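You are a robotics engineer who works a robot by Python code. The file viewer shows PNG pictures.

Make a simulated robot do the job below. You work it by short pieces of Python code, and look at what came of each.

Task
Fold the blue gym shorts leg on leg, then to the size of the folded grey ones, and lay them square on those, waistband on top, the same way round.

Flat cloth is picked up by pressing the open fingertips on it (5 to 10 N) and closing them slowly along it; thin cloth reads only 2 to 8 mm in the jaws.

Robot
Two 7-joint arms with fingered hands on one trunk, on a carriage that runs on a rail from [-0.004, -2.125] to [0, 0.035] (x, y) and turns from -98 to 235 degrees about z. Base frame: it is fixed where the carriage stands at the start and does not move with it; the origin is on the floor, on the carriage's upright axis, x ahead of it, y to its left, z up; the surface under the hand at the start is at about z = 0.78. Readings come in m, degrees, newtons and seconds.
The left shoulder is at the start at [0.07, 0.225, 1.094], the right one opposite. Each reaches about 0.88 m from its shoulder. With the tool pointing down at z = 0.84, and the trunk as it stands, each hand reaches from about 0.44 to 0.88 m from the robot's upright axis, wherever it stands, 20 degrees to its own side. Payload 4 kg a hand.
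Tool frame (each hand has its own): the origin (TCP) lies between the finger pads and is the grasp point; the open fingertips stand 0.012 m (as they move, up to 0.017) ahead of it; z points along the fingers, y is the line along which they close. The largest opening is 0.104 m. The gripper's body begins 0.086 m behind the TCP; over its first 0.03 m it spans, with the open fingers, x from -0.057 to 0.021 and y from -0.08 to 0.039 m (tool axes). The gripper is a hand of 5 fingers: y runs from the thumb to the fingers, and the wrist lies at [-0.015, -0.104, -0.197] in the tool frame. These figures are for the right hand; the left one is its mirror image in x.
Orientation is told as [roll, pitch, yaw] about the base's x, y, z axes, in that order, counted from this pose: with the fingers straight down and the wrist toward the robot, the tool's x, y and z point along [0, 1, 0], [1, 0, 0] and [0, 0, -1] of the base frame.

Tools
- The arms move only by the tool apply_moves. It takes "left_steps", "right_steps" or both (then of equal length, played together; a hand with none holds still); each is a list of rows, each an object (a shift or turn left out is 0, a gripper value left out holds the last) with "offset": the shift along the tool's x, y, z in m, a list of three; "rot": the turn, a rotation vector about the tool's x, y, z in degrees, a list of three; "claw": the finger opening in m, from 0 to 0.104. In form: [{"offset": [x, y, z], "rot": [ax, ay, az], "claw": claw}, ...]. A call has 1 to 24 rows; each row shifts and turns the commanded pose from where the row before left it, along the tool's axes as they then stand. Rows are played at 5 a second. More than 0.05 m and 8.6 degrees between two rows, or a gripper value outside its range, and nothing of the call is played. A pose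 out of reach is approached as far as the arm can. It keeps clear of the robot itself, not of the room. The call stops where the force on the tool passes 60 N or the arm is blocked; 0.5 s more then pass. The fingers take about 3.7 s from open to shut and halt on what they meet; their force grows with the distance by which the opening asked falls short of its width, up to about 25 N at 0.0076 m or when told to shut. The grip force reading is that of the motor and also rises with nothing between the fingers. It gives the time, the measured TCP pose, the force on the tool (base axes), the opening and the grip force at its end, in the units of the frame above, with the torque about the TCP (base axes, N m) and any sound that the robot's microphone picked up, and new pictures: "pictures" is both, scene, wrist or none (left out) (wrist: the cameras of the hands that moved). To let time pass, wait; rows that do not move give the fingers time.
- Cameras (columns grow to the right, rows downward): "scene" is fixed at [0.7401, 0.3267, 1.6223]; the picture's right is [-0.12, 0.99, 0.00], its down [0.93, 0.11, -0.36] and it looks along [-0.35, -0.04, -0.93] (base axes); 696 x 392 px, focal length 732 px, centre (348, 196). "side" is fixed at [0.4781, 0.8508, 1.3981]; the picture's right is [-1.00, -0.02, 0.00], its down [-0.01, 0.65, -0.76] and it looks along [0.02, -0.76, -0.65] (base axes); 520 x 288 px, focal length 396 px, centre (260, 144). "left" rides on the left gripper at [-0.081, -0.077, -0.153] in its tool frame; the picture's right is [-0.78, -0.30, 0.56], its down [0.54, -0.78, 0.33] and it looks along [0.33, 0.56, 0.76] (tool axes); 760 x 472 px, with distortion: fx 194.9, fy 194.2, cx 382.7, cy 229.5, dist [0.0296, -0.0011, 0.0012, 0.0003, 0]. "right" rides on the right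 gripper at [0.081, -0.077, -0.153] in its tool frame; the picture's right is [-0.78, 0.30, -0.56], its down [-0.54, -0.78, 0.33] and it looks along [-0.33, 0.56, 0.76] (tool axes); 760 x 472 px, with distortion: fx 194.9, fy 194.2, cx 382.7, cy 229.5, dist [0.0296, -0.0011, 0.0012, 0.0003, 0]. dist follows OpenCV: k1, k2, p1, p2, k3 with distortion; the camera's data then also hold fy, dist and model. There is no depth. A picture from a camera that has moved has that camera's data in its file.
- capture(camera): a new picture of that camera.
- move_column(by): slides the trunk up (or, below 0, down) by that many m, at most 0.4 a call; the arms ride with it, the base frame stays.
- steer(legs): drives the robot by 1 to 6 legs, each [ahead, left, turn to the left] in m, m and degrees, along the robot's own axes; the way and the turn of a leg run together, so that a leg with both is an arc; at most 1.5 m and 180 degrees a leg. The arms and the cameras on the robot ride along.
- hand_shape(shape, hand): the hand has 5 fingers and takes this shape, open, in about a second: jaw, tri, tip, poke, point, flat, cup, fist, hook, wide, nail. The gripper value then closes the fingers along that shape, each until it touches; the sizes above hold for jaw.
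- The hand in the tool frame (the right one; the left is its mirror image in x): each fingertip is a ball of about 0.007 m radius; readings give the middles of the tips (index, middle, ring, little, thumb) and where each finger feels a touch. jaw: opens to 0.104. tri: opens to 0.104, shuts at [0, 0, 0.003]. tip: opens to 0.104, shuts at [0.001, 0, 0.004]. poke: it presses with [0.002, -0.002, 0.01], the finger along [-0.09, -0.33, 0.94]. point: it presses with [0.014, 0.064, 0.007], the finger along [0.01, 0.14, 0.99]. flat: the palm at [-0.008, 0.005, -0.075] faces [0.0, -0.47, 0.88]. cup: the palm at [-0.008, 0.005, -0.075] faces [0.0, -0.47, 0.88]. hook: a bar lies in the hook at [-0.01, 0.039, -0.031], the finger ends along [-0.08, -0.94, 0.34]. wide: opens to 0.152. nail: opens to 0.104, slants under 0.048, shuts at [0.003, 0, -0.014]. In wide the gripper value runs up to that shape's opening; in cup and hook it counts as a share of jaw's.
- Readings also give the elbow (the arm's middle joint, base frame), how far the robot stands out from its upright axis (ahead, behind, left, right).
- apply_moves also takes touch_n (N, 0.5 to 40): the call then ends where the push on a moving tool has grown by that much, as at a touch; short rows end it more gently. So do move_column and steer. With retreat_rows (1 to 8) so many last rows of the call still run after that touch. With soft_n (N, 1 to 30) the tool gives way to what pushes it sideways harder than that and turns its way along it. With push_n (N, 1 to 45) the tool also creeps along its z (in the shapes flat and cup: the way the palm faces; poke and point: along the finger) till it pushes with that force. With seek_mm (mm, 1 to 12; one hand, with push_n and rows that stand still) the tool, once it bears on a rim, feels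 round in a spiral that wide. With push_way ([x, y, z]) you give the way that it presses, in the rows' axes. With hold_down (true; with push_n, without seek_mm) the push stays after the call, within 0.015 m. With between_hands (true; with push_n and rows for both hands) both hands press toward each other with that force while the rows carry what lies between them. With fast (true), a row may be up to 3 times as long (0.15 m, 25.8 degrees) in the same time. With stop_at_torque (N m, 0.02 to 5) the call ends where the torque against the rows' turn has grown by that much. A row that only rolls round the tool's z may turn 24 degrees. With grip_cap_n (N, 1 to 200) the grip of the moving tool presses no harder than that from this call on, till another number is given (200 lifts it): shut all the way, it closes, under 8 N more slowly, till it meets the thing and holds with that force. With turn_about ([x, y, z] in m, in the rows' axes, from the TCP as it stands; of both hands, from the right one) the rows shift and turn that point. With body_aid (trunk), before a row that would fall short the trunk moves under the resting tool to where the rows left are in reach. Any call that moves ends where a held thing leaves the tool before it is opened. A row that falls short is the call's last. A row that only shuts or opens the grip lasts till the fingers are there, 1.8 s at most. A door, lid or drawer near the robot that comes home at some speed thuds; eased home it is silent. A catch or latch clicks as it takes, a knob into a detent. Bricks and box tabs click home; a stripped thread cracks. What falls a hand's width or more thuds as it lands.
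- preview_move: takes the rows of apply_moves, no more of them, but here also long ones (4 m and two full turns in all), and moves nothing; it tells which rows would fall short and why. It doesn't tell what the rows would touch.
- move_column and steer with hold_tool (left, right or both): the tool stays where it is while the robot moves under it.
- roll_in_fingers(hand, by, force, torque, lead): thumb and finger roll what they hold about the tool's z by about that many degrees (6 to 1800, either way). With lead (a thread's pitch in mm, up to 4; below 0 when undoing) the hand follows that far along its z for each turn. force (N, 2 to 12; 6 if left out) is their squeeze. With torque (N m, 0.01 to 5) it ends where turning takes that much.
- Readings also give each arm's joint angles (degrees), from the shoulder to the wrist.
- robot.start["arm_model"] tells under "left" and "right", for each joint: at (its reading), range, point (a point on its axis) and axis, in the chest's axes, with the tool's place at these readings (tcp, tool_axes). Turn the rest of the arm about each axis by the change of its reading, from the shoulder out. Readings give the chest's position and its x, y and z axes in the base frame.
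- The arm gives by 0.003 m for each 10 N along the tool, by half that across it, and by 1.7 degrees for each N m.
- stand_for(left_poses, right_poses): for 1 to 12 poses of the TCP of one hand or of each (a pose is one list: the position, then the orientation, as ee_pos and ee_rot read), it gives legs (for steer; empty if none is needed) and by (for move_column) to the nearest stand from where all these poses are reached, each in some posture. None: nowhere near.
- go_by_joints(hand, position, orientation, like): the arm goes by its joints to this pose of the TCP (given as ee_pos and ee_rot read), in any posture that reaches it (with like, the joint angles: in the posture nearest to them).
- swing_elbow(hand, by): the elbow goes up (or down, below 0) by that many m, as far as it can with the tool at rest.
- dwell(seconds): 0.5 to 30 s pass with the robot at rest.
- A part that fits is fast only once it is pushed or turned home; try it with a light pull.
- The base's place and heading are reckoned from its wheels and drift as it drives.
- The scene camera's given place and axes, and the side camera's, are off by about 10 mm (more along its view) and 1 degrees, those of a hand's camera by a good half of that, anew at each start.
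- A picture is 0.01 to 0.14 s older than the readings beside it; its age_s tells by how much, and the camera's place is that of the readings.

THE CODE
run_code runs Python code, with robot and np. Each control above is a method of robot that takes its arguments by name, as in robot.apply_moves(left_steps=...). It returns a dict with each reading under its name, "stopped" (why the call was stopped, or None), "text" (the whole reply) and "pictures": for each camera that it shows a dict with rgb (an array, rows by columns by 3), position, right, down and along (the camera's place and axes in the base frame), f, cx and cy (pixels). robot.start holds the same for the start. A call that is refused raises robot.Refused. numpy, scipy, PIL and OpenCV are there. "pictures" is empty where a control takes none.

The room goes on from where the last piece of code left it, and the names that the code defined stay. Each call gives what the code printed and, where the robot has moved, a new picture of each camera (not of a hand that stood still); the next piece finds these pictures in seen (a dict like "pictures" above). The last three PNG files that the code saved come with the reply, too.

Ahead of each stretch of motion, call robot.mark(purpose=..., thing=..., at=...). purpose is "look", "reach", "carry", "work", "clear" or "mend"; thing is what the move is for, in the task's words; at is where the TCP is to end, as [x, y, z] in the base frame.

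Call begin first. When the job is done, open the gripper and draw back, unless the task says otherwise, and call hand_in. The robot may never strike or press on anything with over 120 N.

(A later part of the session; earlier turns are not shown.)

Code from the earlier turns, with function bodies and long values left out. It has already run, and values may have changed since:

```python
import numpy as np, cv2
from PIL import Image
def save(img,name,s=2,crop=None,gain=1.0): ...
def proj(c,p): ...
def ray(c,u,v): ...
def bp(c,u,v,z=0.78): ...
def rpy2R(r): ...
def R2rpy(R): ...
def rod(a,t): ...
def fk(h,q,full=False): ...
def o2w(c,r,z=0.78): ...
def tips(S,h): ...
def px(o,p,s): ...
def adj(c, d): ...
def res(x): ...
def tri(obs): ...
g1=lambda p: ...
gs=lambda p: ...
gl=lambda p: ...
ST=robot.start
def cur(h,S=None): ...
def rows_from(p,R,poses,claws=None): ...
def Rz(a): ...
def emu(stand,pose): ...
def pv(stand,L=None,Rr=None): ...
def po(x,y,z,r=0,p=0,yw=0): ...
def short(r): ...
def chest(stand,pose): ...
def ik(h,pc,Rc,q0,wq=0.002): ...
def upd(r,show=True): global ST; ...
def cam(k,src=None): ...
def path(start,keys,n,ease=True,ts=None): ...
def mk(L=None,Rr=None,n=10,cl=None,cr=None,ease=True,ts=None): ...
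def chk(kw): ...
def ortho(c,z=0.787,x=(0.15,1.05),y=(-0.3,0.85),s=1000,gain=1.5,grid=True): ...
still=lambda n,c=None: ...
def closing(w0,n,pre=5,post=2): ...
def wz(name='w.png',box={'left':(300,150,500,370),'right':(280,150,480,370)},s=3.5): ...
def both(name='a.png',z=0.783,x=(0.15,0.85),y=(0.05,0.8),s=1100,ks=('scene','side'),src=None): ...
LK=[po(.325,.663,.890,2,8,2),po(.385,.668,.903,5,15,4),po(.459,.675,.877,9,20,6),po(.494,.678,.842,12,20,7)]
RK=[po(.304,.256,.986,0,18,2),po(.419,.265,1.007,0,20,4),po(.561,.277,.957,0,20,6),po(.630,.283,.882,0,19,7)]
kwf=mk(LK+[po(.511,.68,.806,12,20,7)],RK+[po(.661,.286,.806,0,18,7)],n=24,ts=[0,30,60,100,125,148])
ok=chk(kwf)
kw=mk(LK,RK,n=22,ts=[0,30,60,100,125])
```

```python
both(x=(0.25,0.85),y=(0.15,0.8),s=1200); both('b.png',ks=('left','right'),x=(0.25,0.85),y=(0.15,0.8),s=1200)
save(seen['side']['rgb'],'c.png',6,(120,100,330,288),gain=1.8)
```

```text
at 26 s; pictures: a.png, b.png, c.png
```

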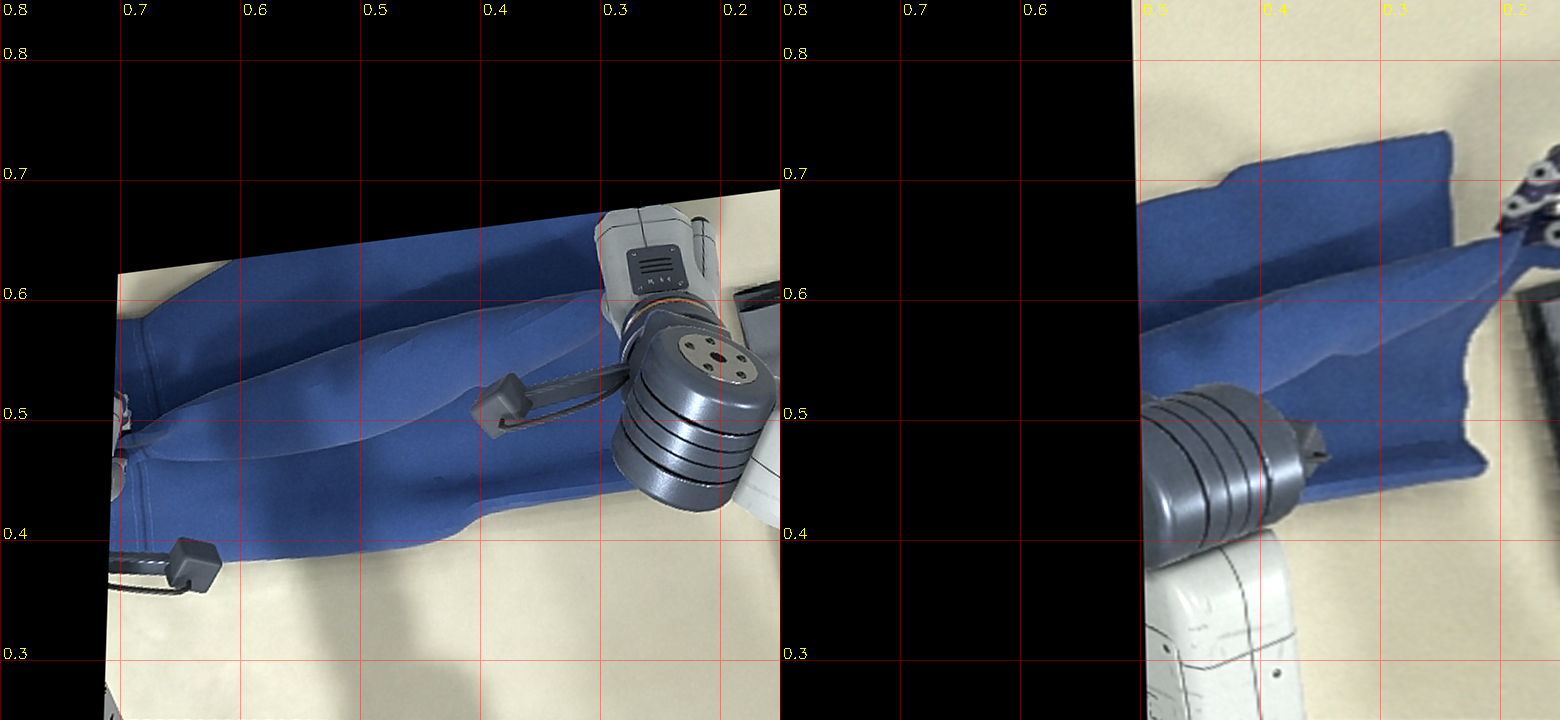

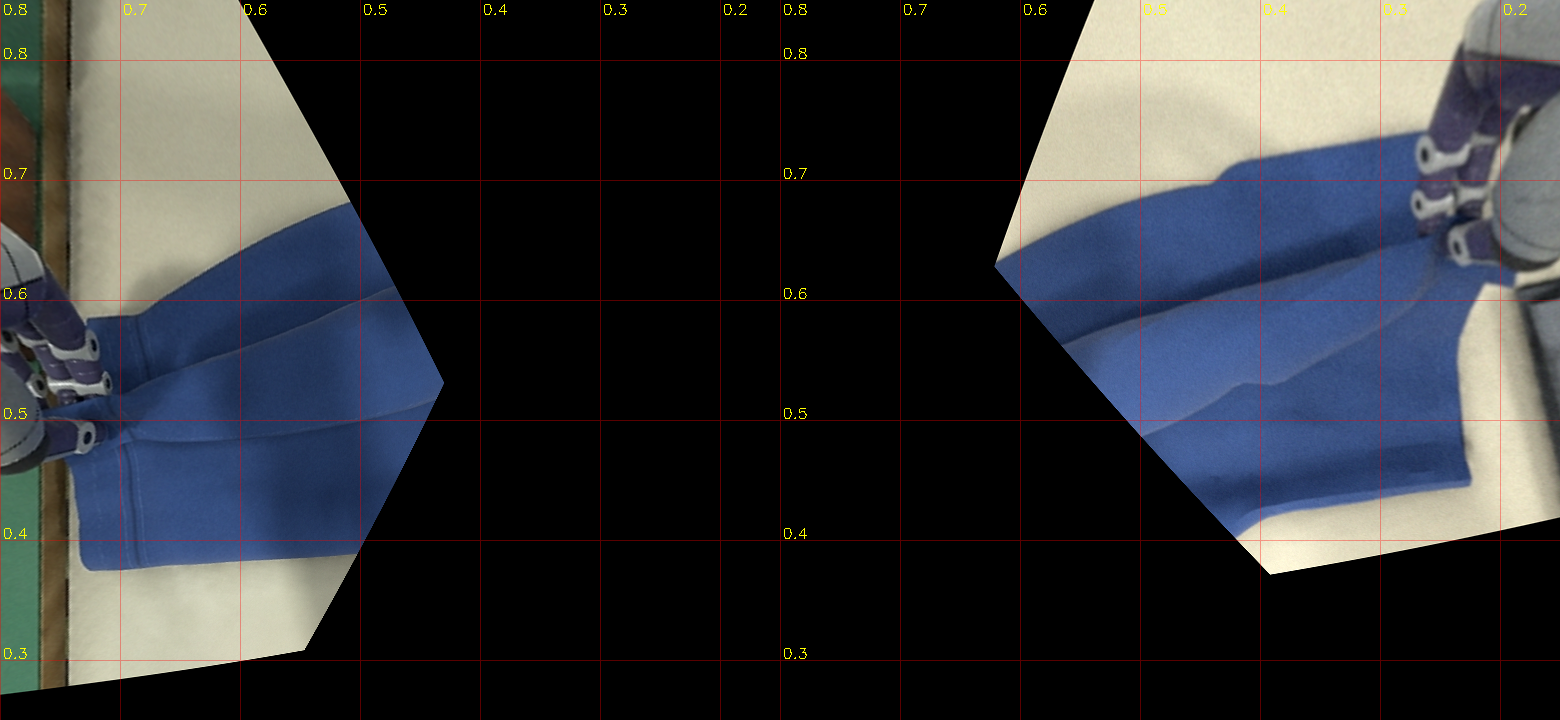

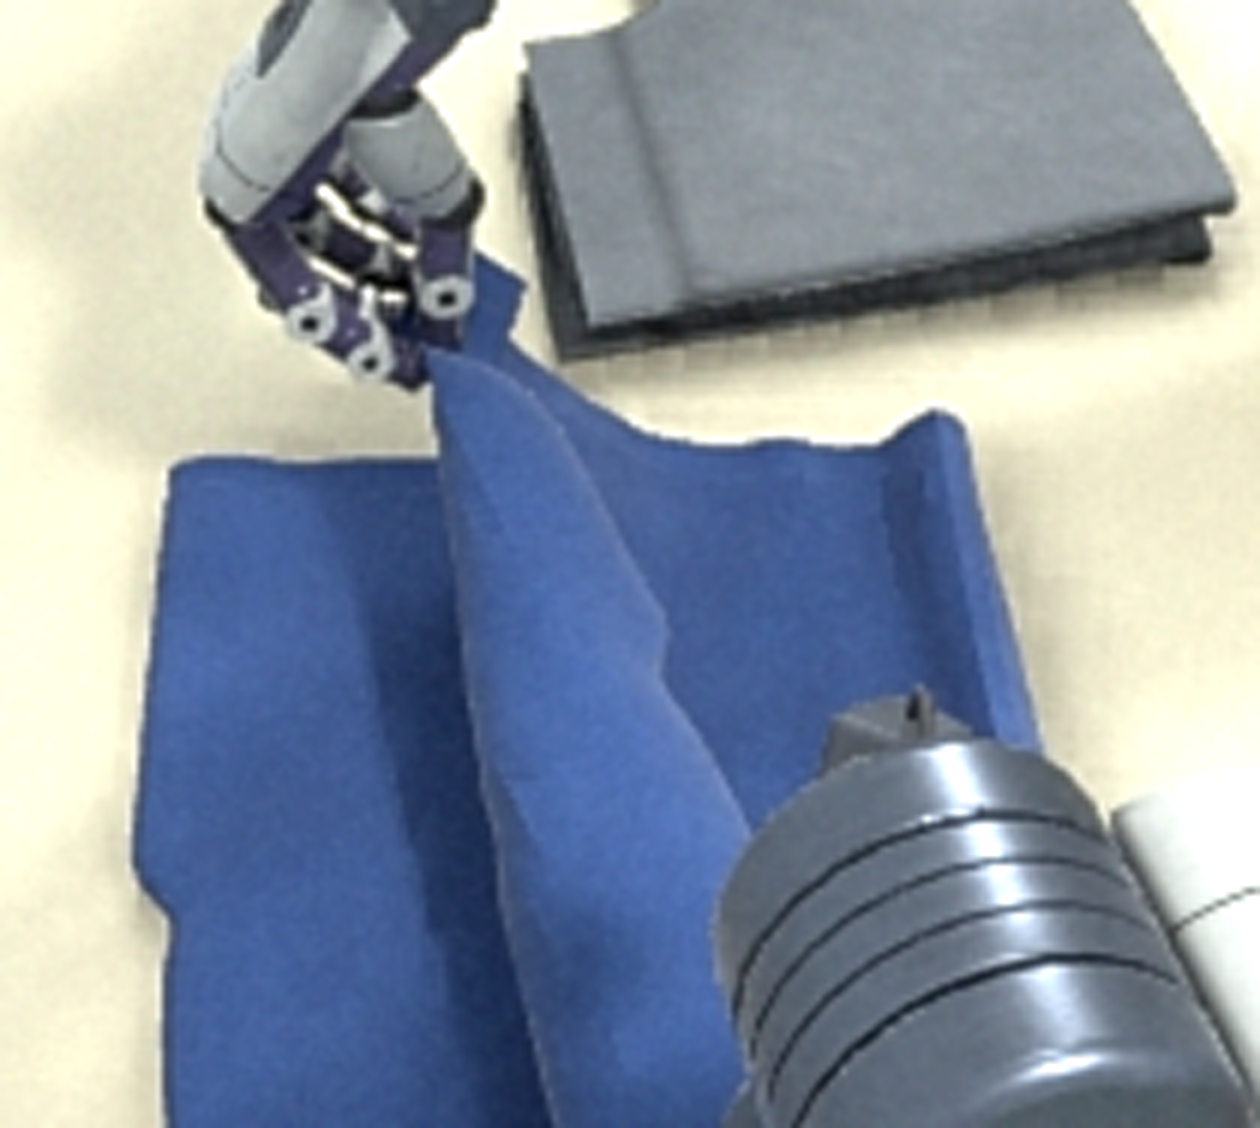

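```python
kw=mk([po(.512,.679,.808,12,20,7)],[po(.662,.286,.808,0,18,7)],n=8)
if chk(kw):
    r=upd(robot.apply_moves(**kw))
```

```text
left_steps max step 0.006 0.0
right_steps max step 0.013 0.2
every row is in reach
t 28.7 stopped None base [-0.0011, 0.0346, 21.4] chest [-0.0001, 0.0348, 1.0943]
left [0.512, 0.6789, 0.8081] [12.2, 19.9, 7.0] F [-0.7, -0.6, 0.0] w 0.0074 g 25.0 q [69.2, 30.2, -44.9, 41.2, 46.7, -77.7, -18.9]
right [0.6617, 0.2855, 0.8081] [0.2, 18.0, 7.1] F [0.0, 0.0, -0.1] w 0.0042 g 25.3 q [87.3, -0.7, -100.8, 38.9, -99.3, 70.3, -122.1]
   left joints allow a turn about the tool's z of : [20.0, -80.0]
   right joints allow a turn about the tool's z of : [20.0, -40.0]
at 29 s; pictures: scene, right, left, side
```

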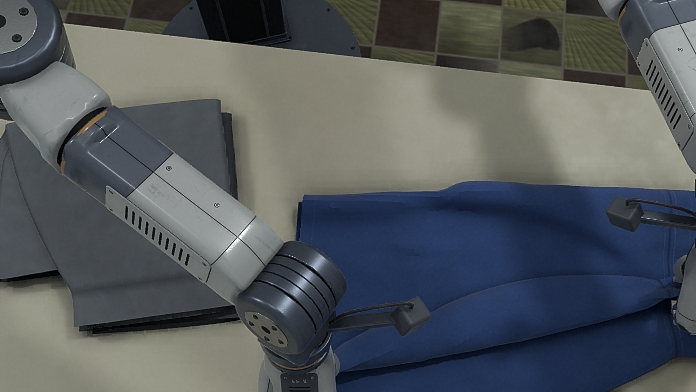

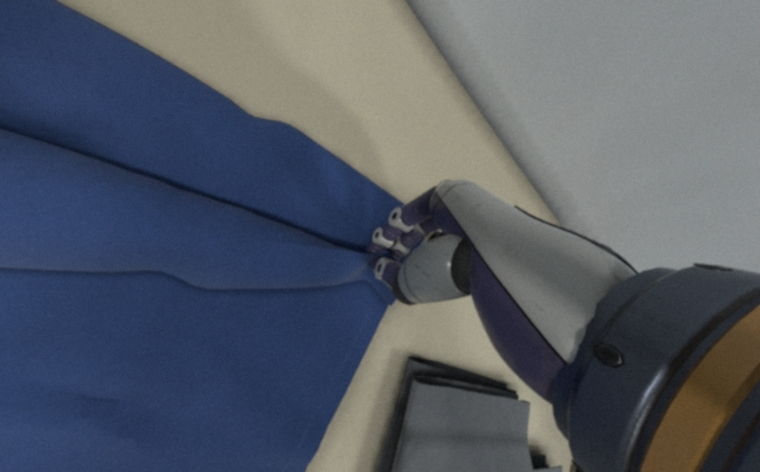

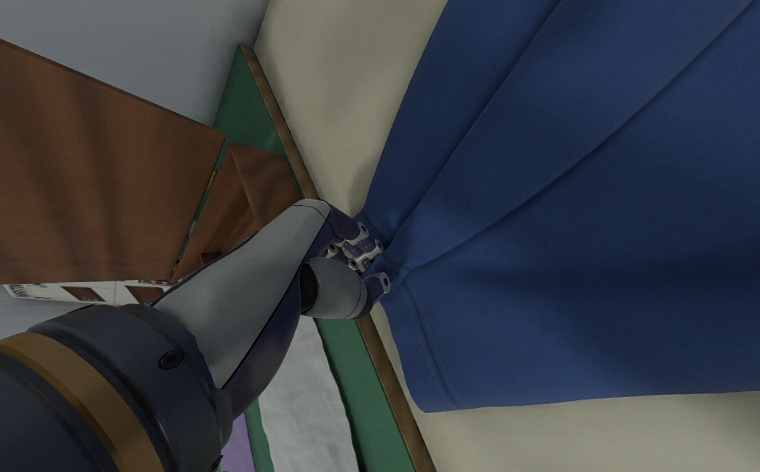

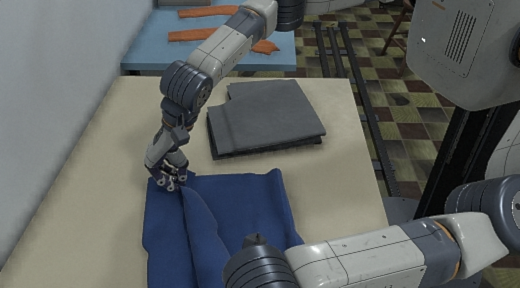

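```python
both('b.png',ks=('left','right'),x=(0.25,0.85),y=(0.15,0.8),s=1200)
save(seen['side']['rgb'],'c.png',6,(120,100,330,288),gain=1.8); wz()
```

```text
at 29 s; pictures: b.png, c.png, w.png
```

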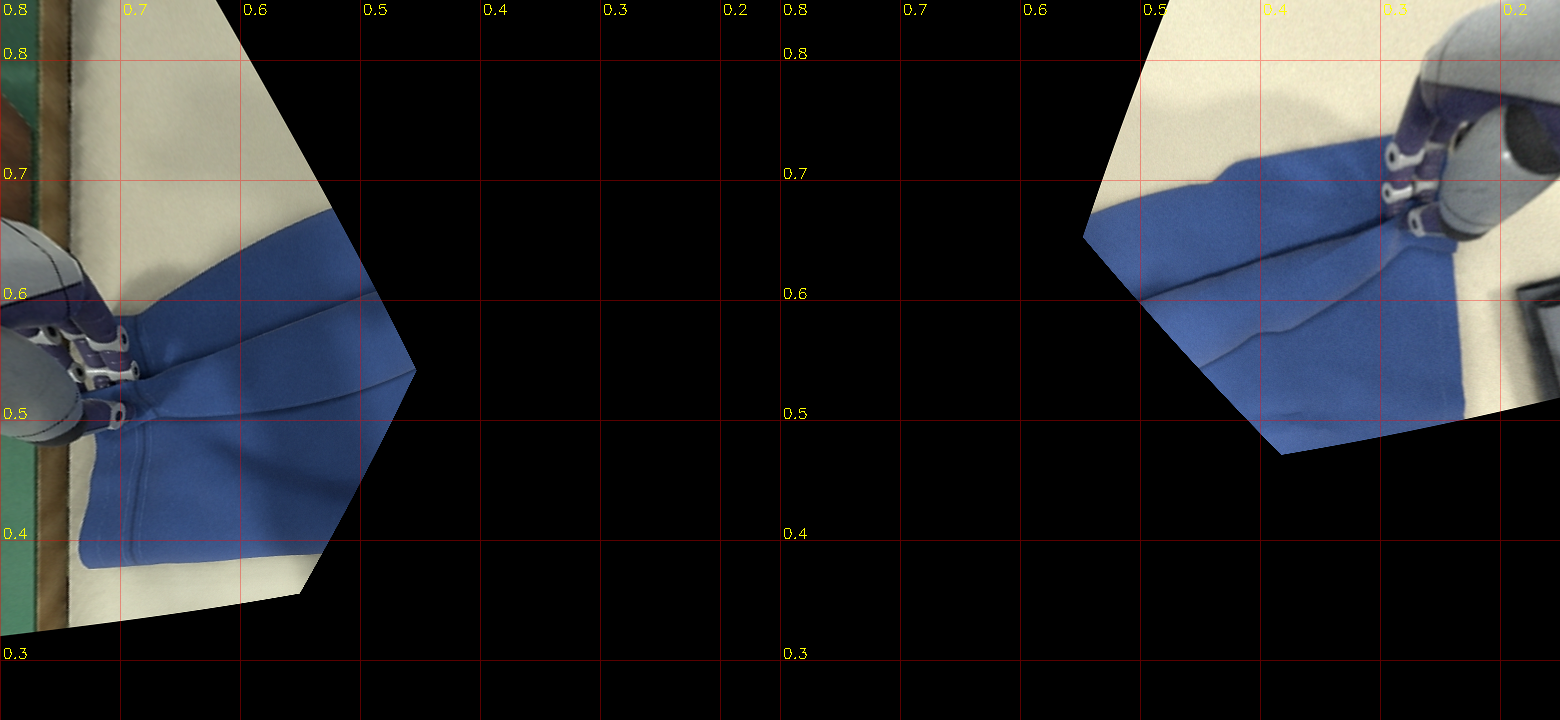

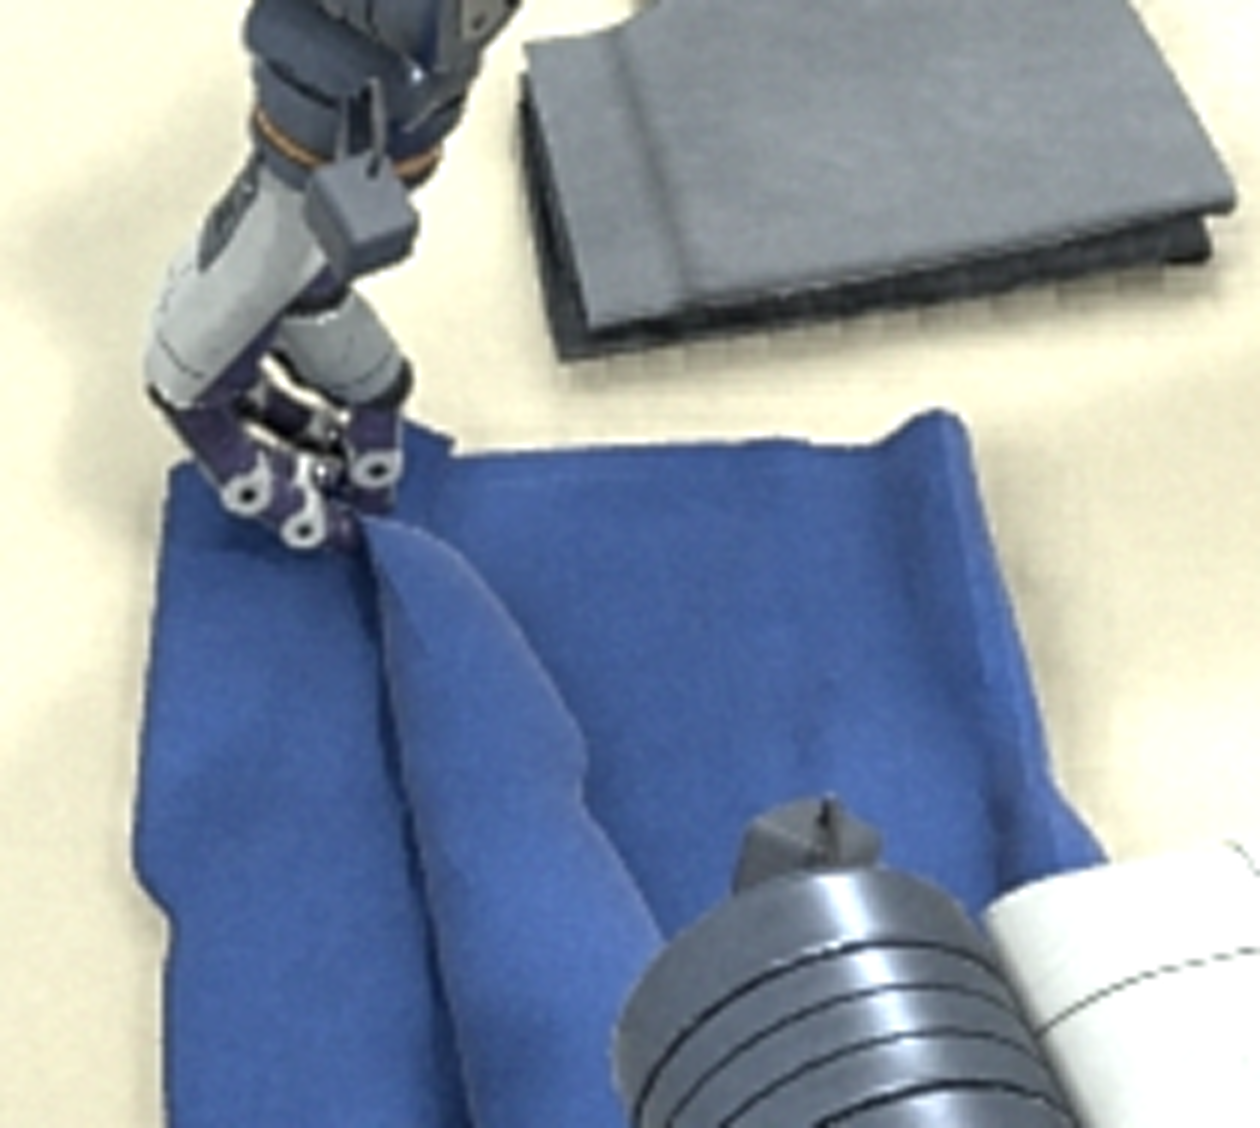

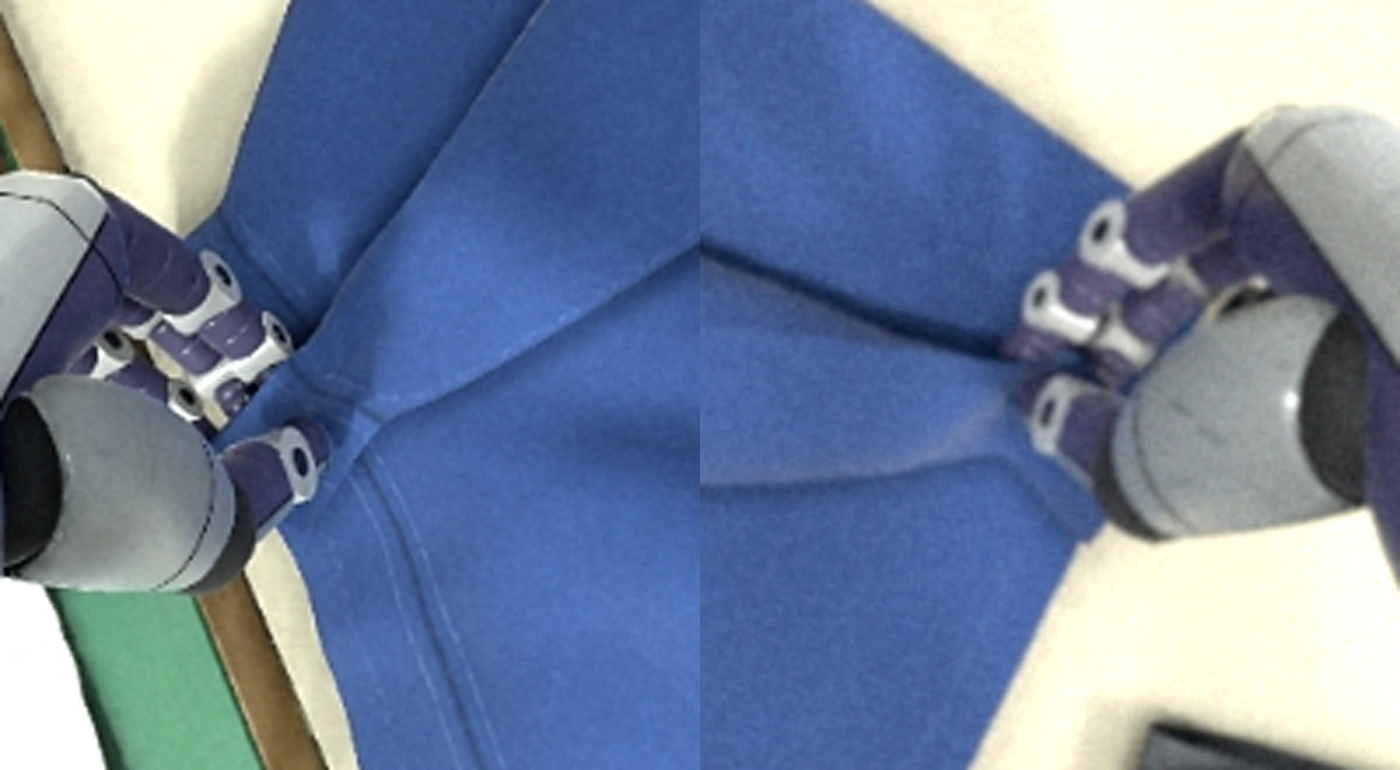

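```python
kw=mk([po(.545,.682,.812,10,8,7),po(.575,.684,.812,8,-3,7)],[po(.695,.289,.812,0,6,7),po(.728,.292,.812,0,-5,7)],n=14,cl=[0.02,0.03,0.038,0.045,0.05]+[0.05]*9,cr=[0.02,0.03,0.038,0.045,0.05]+[0.05]*9)
# first let go, then brush
for h in('left','right'):
    kw[h+'_steps']=[dict(offset=[0,0.002,-0.002],rot=[0,0,0],claw=0.016)]+kw[h+'_steps']
if chk(kw):
    robot.mark(purpose='work',thing='let go of the leg of the blue gym shorts and brush its edge out flat',at=[0.728,0.292,0.812])
    r=upd(robot.apply_moves(**kw))
```

```text
left_steps max step 0.006 2.1
right_steps max step 0.006 2.1
every row is in reach
t 32.2 stopped None base [-0.0011, 0.0346, 21.4] chest [0.0002, 0.0349, 1.0943]
left [0.5774, 0.6842, 0.8128] [7.9, -2.8, 7.1] F [-0.1, 0.0, -0.3] w 0.0482 g 0.1 q [63.6, 31.0, -36.6, 44.3, 50.6, -57.4, -18.5]
right [0.731, 0.2927, 0.8135] [0.0, -4.8, 6.9] F [0.2, 0.1, 0.2] w 0.0494 g 0.0 q [88.5, 0.0, -110.2, 43.4, -117.7, 56.9, -105.7]
   left joints allow a turn about the tool's z of : [20.0, -90.0]
   right joints allow a turn about the tool's z of : [20.0, -40.0]
at 32 s; pictures: scene, right, left, side
```

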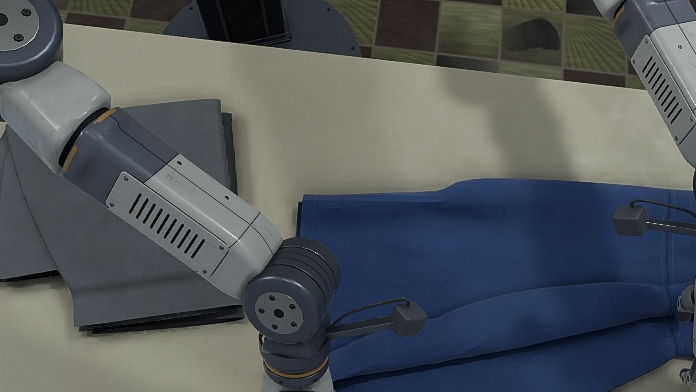

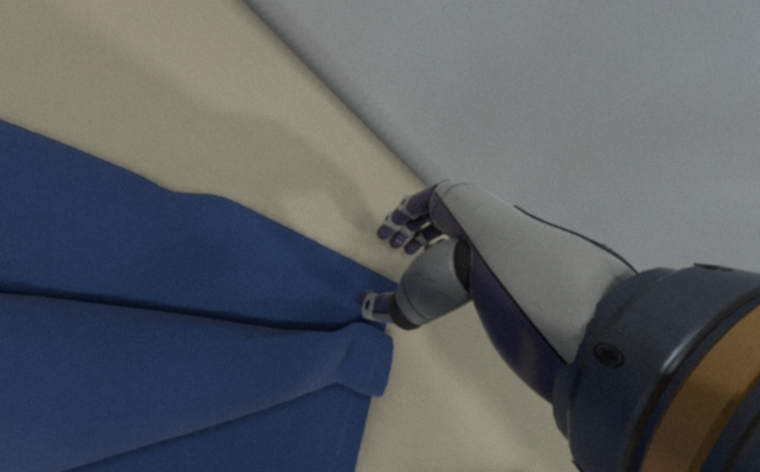

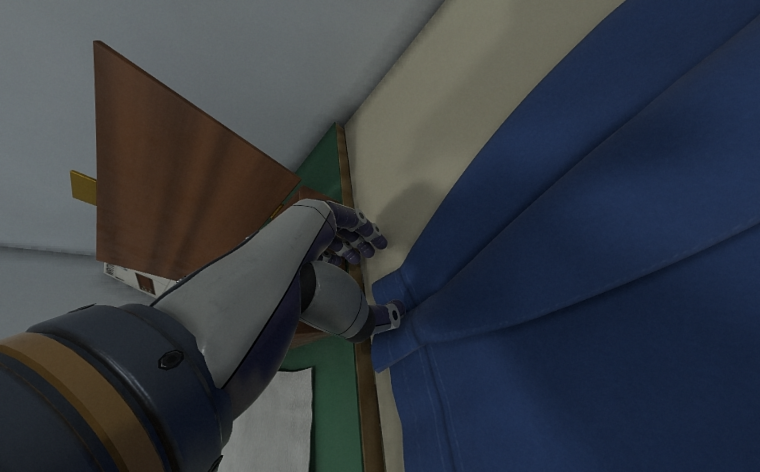

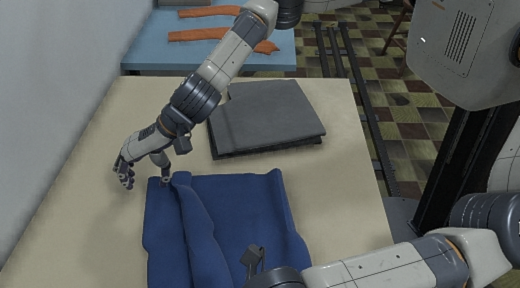

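```python
both(x=(0.3,0.8),y=(0.15,0.8),s=1250,z=0.795); both('b.png',ks=('left','right'),x=(0.3,0.8),y=(0.15,0.8),s=1250,z=0.795)
a=cv2.resize(seen['side']['rgb'][150:288,130:320],None,fx=5,fy=5,interpolation=cv2.INTER_CUBIC)
b=cv2.resize(seen['right']['rgb'][270:443,240:440],None,fx=690/173,fy=690/173,interpolation=cv2.INTER_CUBIC)
Image.fromarray(np.clip(np.hstack([a,b[:690]])*2.0,0,255).astype(np.uint8)).save('c.png')
```

```text
at 32 s; pictures: a.png, b.png, c.png
```

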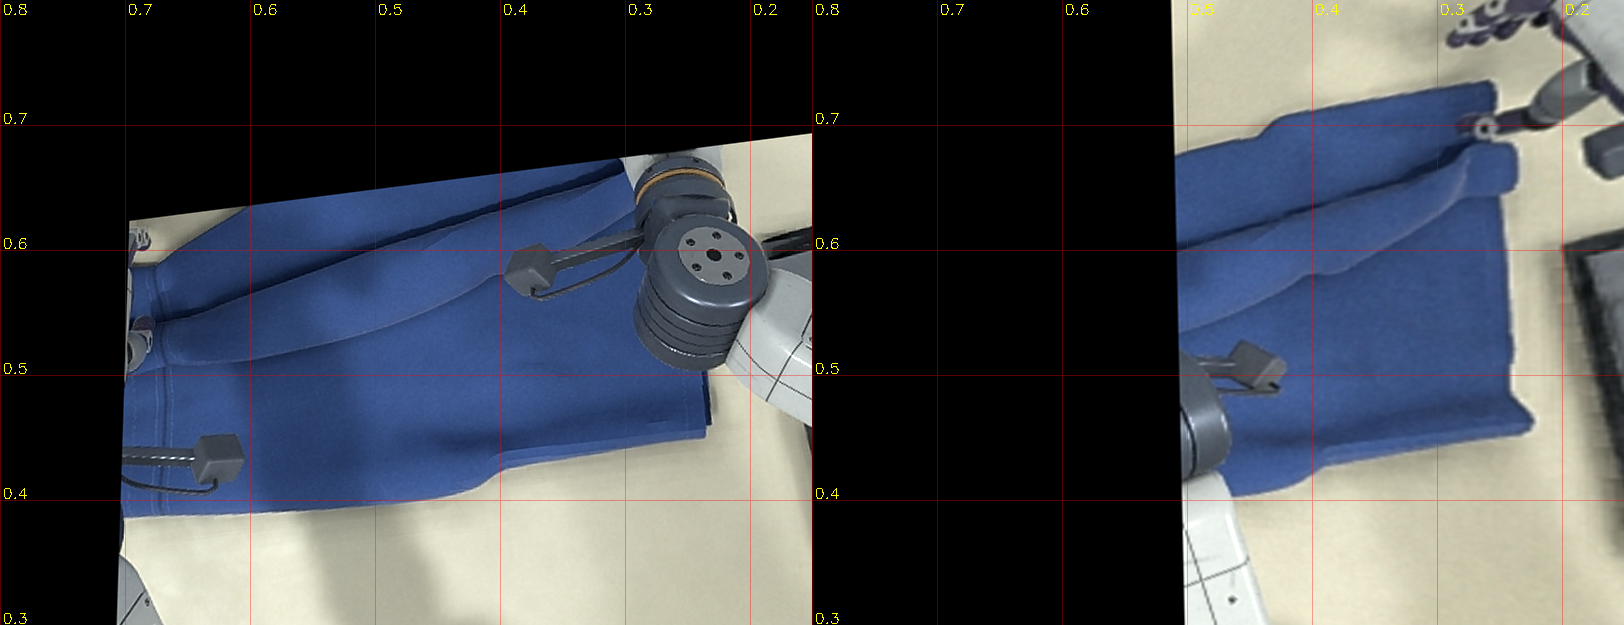

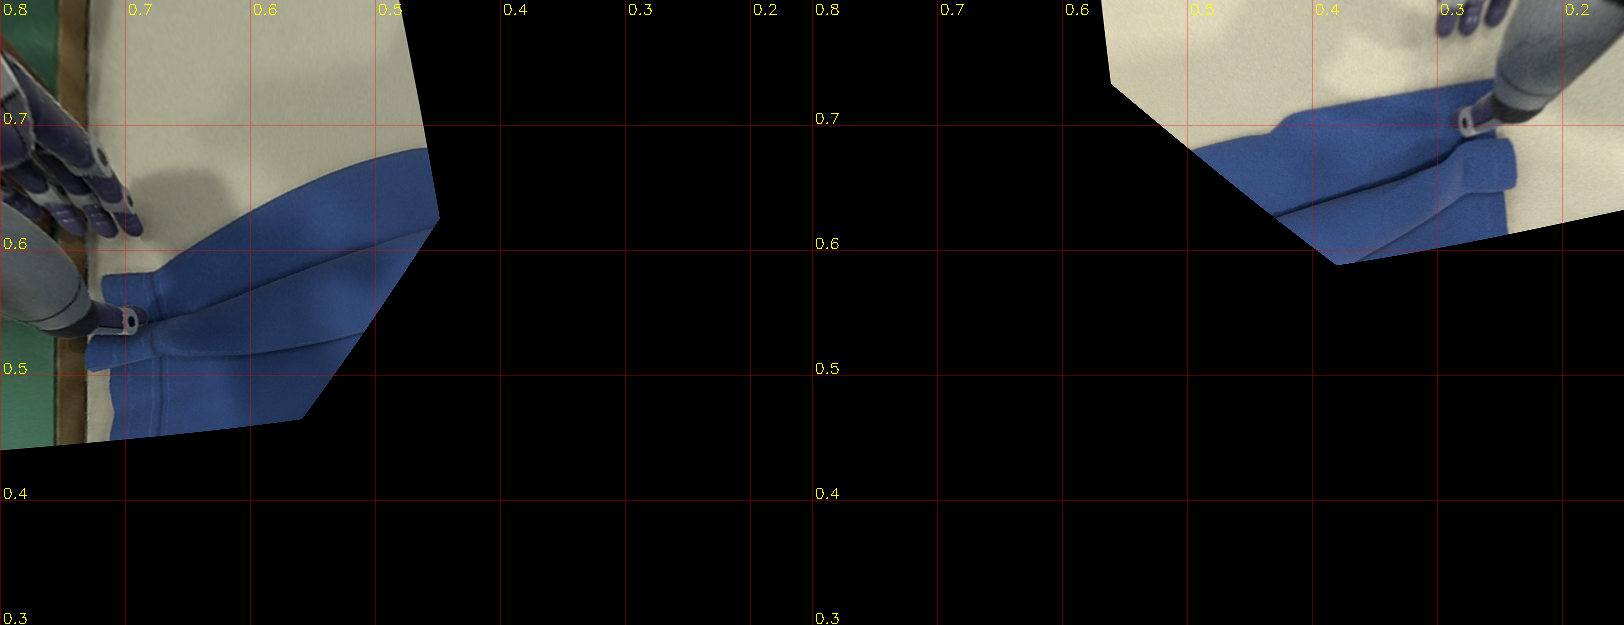

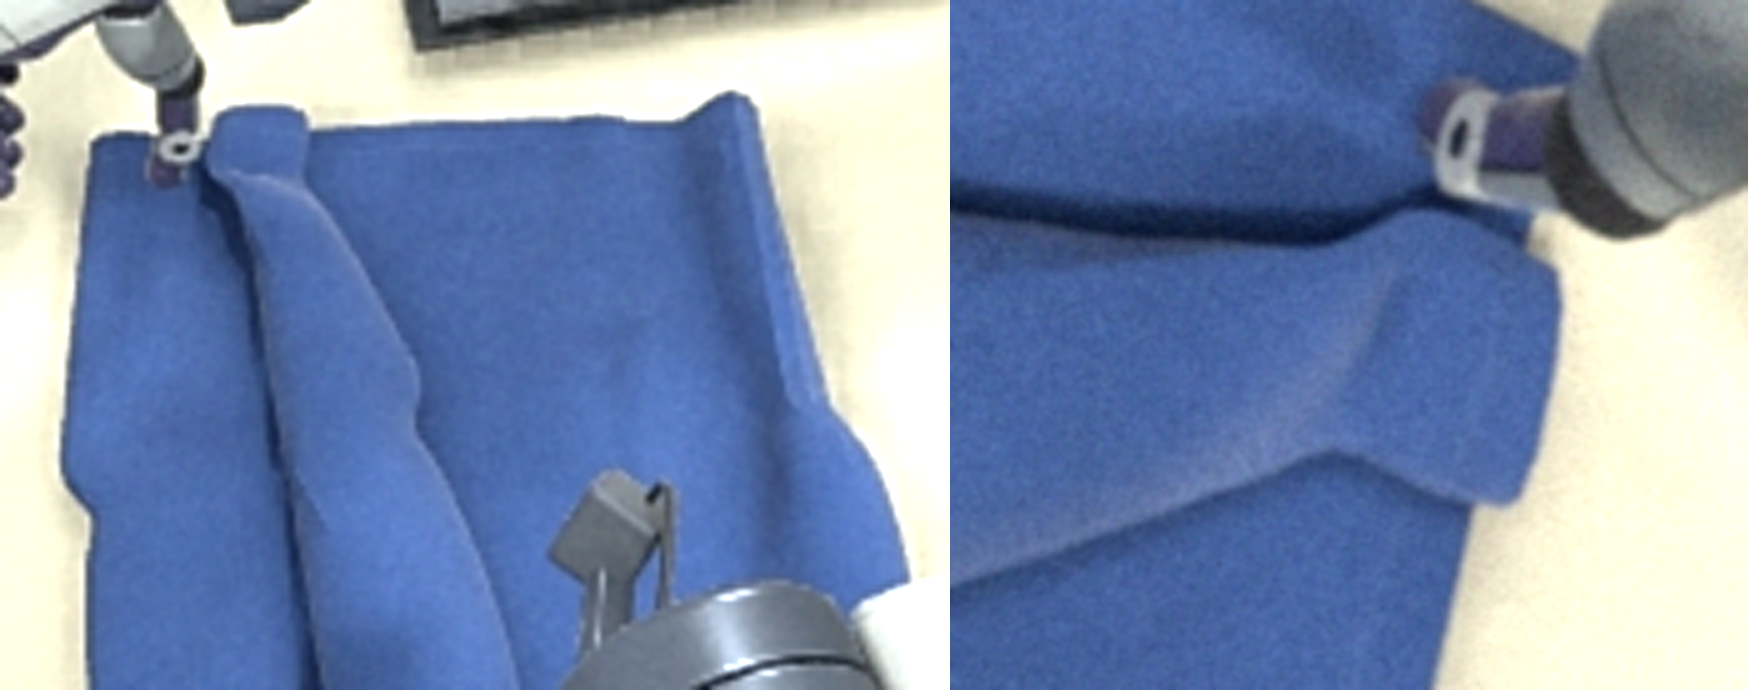

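```python
cs,cd,cl_,cr_=cam('scene'),cam('side'),cam('left'),cam('right')
sd=lambda p:px((130,150),p,5); rr=lambda p:px((240,270),(p[0]-950,p[1]),690/173)
print('flap hem corner',tri([(cd,sd((305,108))),(cr_,rr((1515,503)))]))
print('flap dent',tri([(cd,sd((303,178))),(cr_,rr((1335,450)))]))
print('loop end',tri([(cd,sd((222,110))),(cr_,rr((1556,265)))]))
print('inseam corner',tri([(cd,sd((745,95))),(cs,np.array([303,196.]))]))
save(seen['scene']['rgb'],'a.png',4,(280,160,696,392),gain=2.6)
save(seen['left']['rgb'],'b.png',3,(340,0,760,472),gain=3.0)
```

```text
flap hem corner (array([0.6499283 , 0.23533502, 0.79238338]), [[-0.5, 0.4], [0.6, 2.2]])
flap dent (array([0.64462928, 0.27462684, 0.79036467]), [[-0.5, 0.2], [-0.0, 1.9]])
loop end (array([0.68002652, 0.25998005, 0.81688544]), [[-1.5, -0.3], [-1.9, 4.3]])
inseam corner (array([0.45736236, 0.23740656, 0.80707992]), [[0.2, -0.1], [0.0, 0.3]])
at 32 s; pictures: a.png, b.png
```

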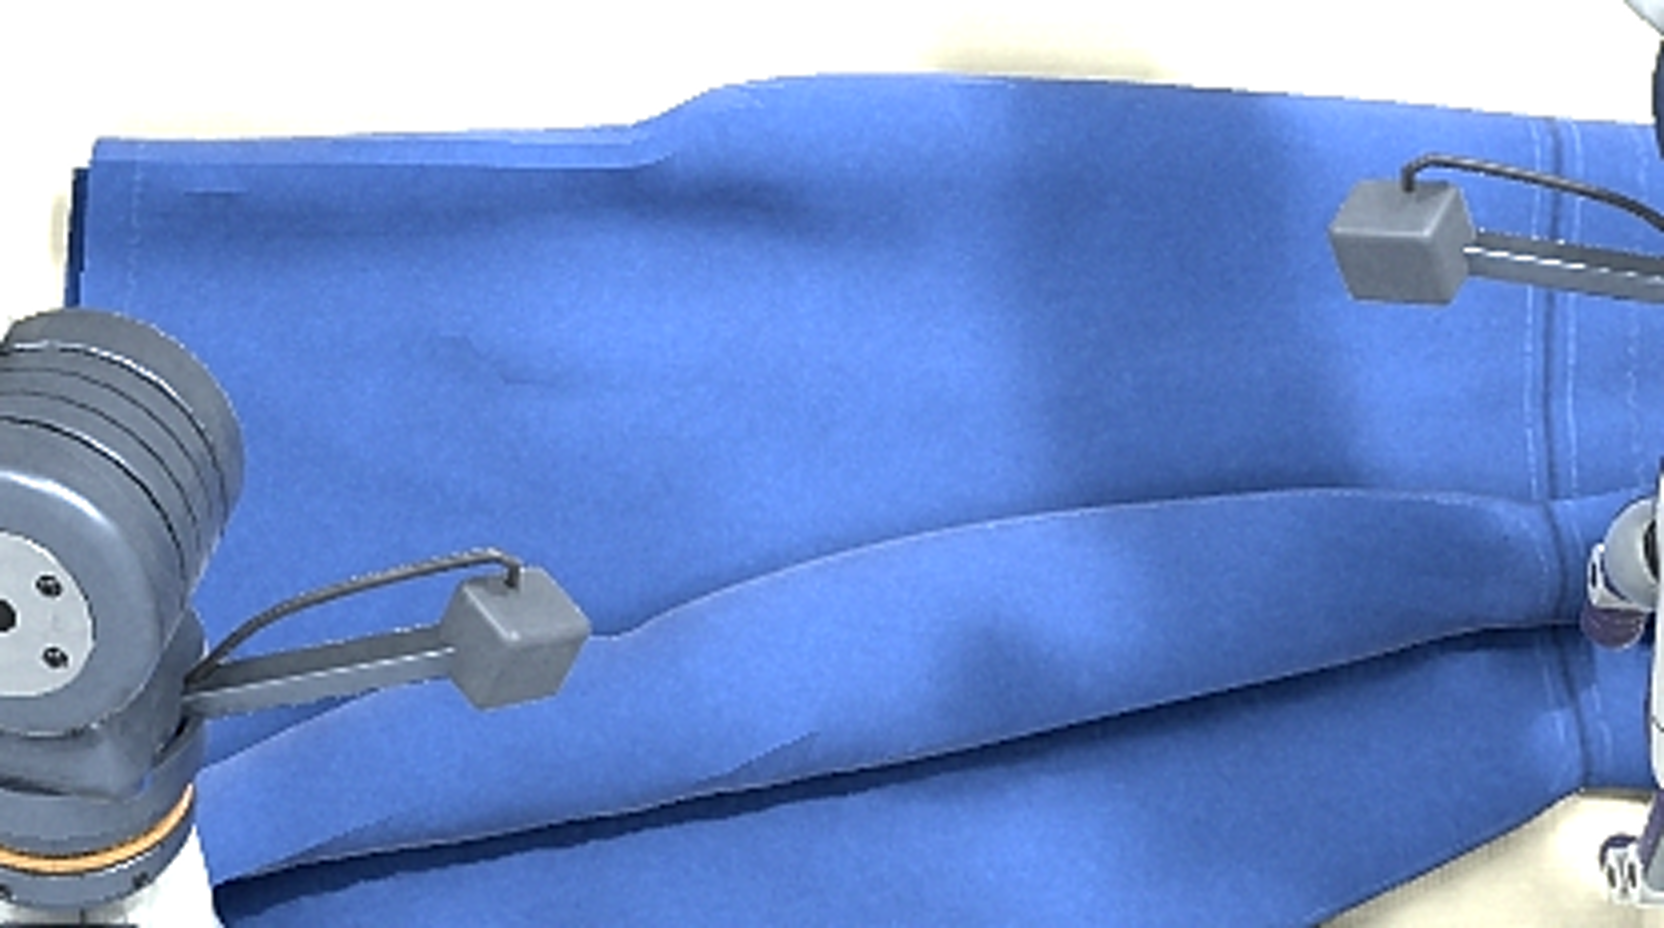

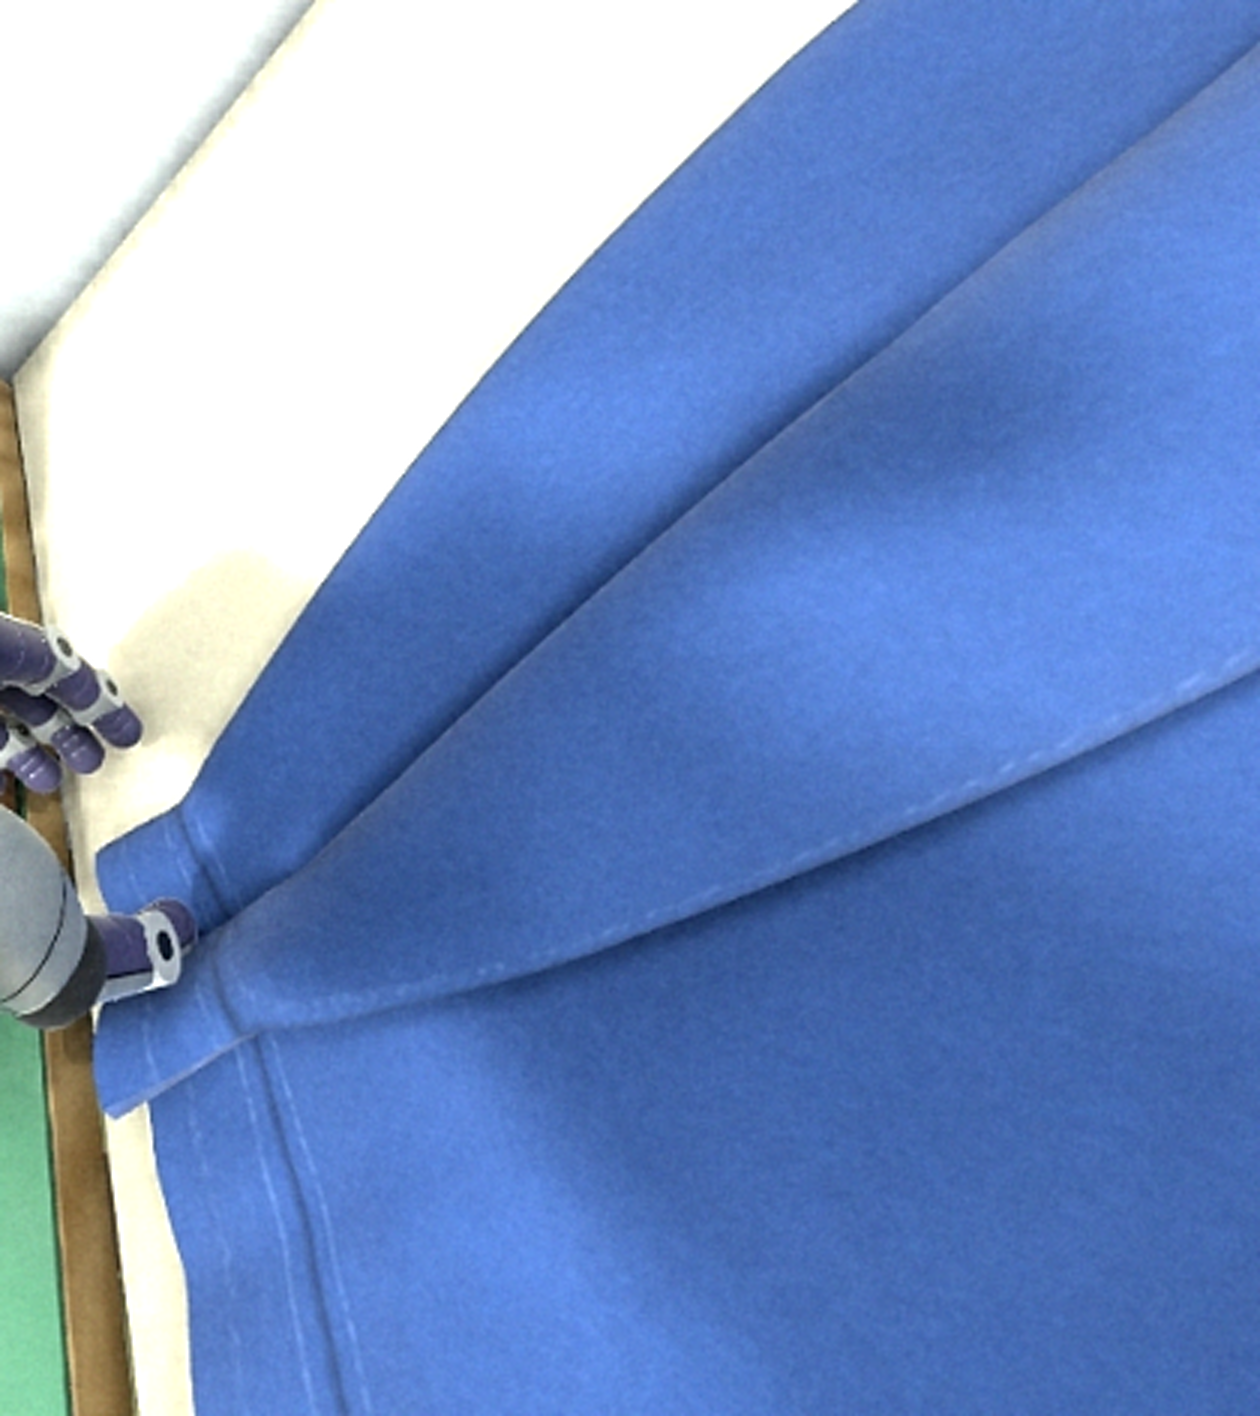

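```python
kw=mk([po(.565,.678,.855,5,-2,9),po(.47,.61,.868,2,0,15),po(.385,.548,.845,0,0,19)],[po(.715,.293,.855,0,-3,9),po(.59,.315,.868,0,0,15),po(.468,.335,.845,0,0,19)],n=12)
if chk(kw):
    robot.mark(purpose='mend',thing='curled outer edge of the top leg of the blue gym shorts',at=[0.468,0.335,0.845])
    r=upd(robot.apply_moves(**kw),False)
    r=upd(robot.hand_shape(shape='flat',hand='left'),False)
    r=upd(robot.hand_shape(shape='flat',hand='right'))
    for h in('left','right'): print(h,ST[h+'_fingertips'],tips(ST,h).round(3).tolist())
```

```text
left_steps max step 0.034 1.7
right_steps max step 0.037 1.7
every row is in reach
t 36.8 stopped None base [-0.0011, 0.0346, 21.4] chest [0.0001, 0.035, 1.094]
left [0.3853, 0.5473, 0.8453] [0.0, 0.0, 19.1] F [0.0, -0.1, -0.2] w 0.0 g 0.1 q [33.4, 61.0, -28.6, 113.0, 50.7, -74.9, 32.6]
right [0.4677, 0.3351, 0.8434] [-0.1, -0.4, 18.8] F [0.1, 0.0, -0.1] w 0.0 g 0.0 q [98.3, 0.1, -108.3, 90.5, -120.1, 76.1, -78.4]
left [[-0.012, 0.0958, -0.0257], [0.011, 0.1058, -0.0197], [0.0335, 0.098, -0.0236], [0.0552, 0.0763, -0.0357], [-0.0397, 0.0569, -0.0467]] [[0.48, 0.567, 0.871], [0.482, 0.592, 0.865], [0.467, 0.611, 0.869], [0.439, 0.624, 0.881], [0.452, 0.528, 0.892]]
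right [[0.012, 0.0949, -0.0223], [-0.0111, 0.1037, -0.0171], [-0.0322, 0.0897, -0.0171], [-0.0533, 0.0711, -0.0304], [0.0458, 0.0546, -0.0457]] [[0.554, 0.377, 0.866], [0.569, 0.358, 0.861], [0.563, 0.334, 0.861], [0.552, 0.308, 0.874], [0.504, 0.396, 0.889]]
at 37 s; pictures: scene, right, left, side
```

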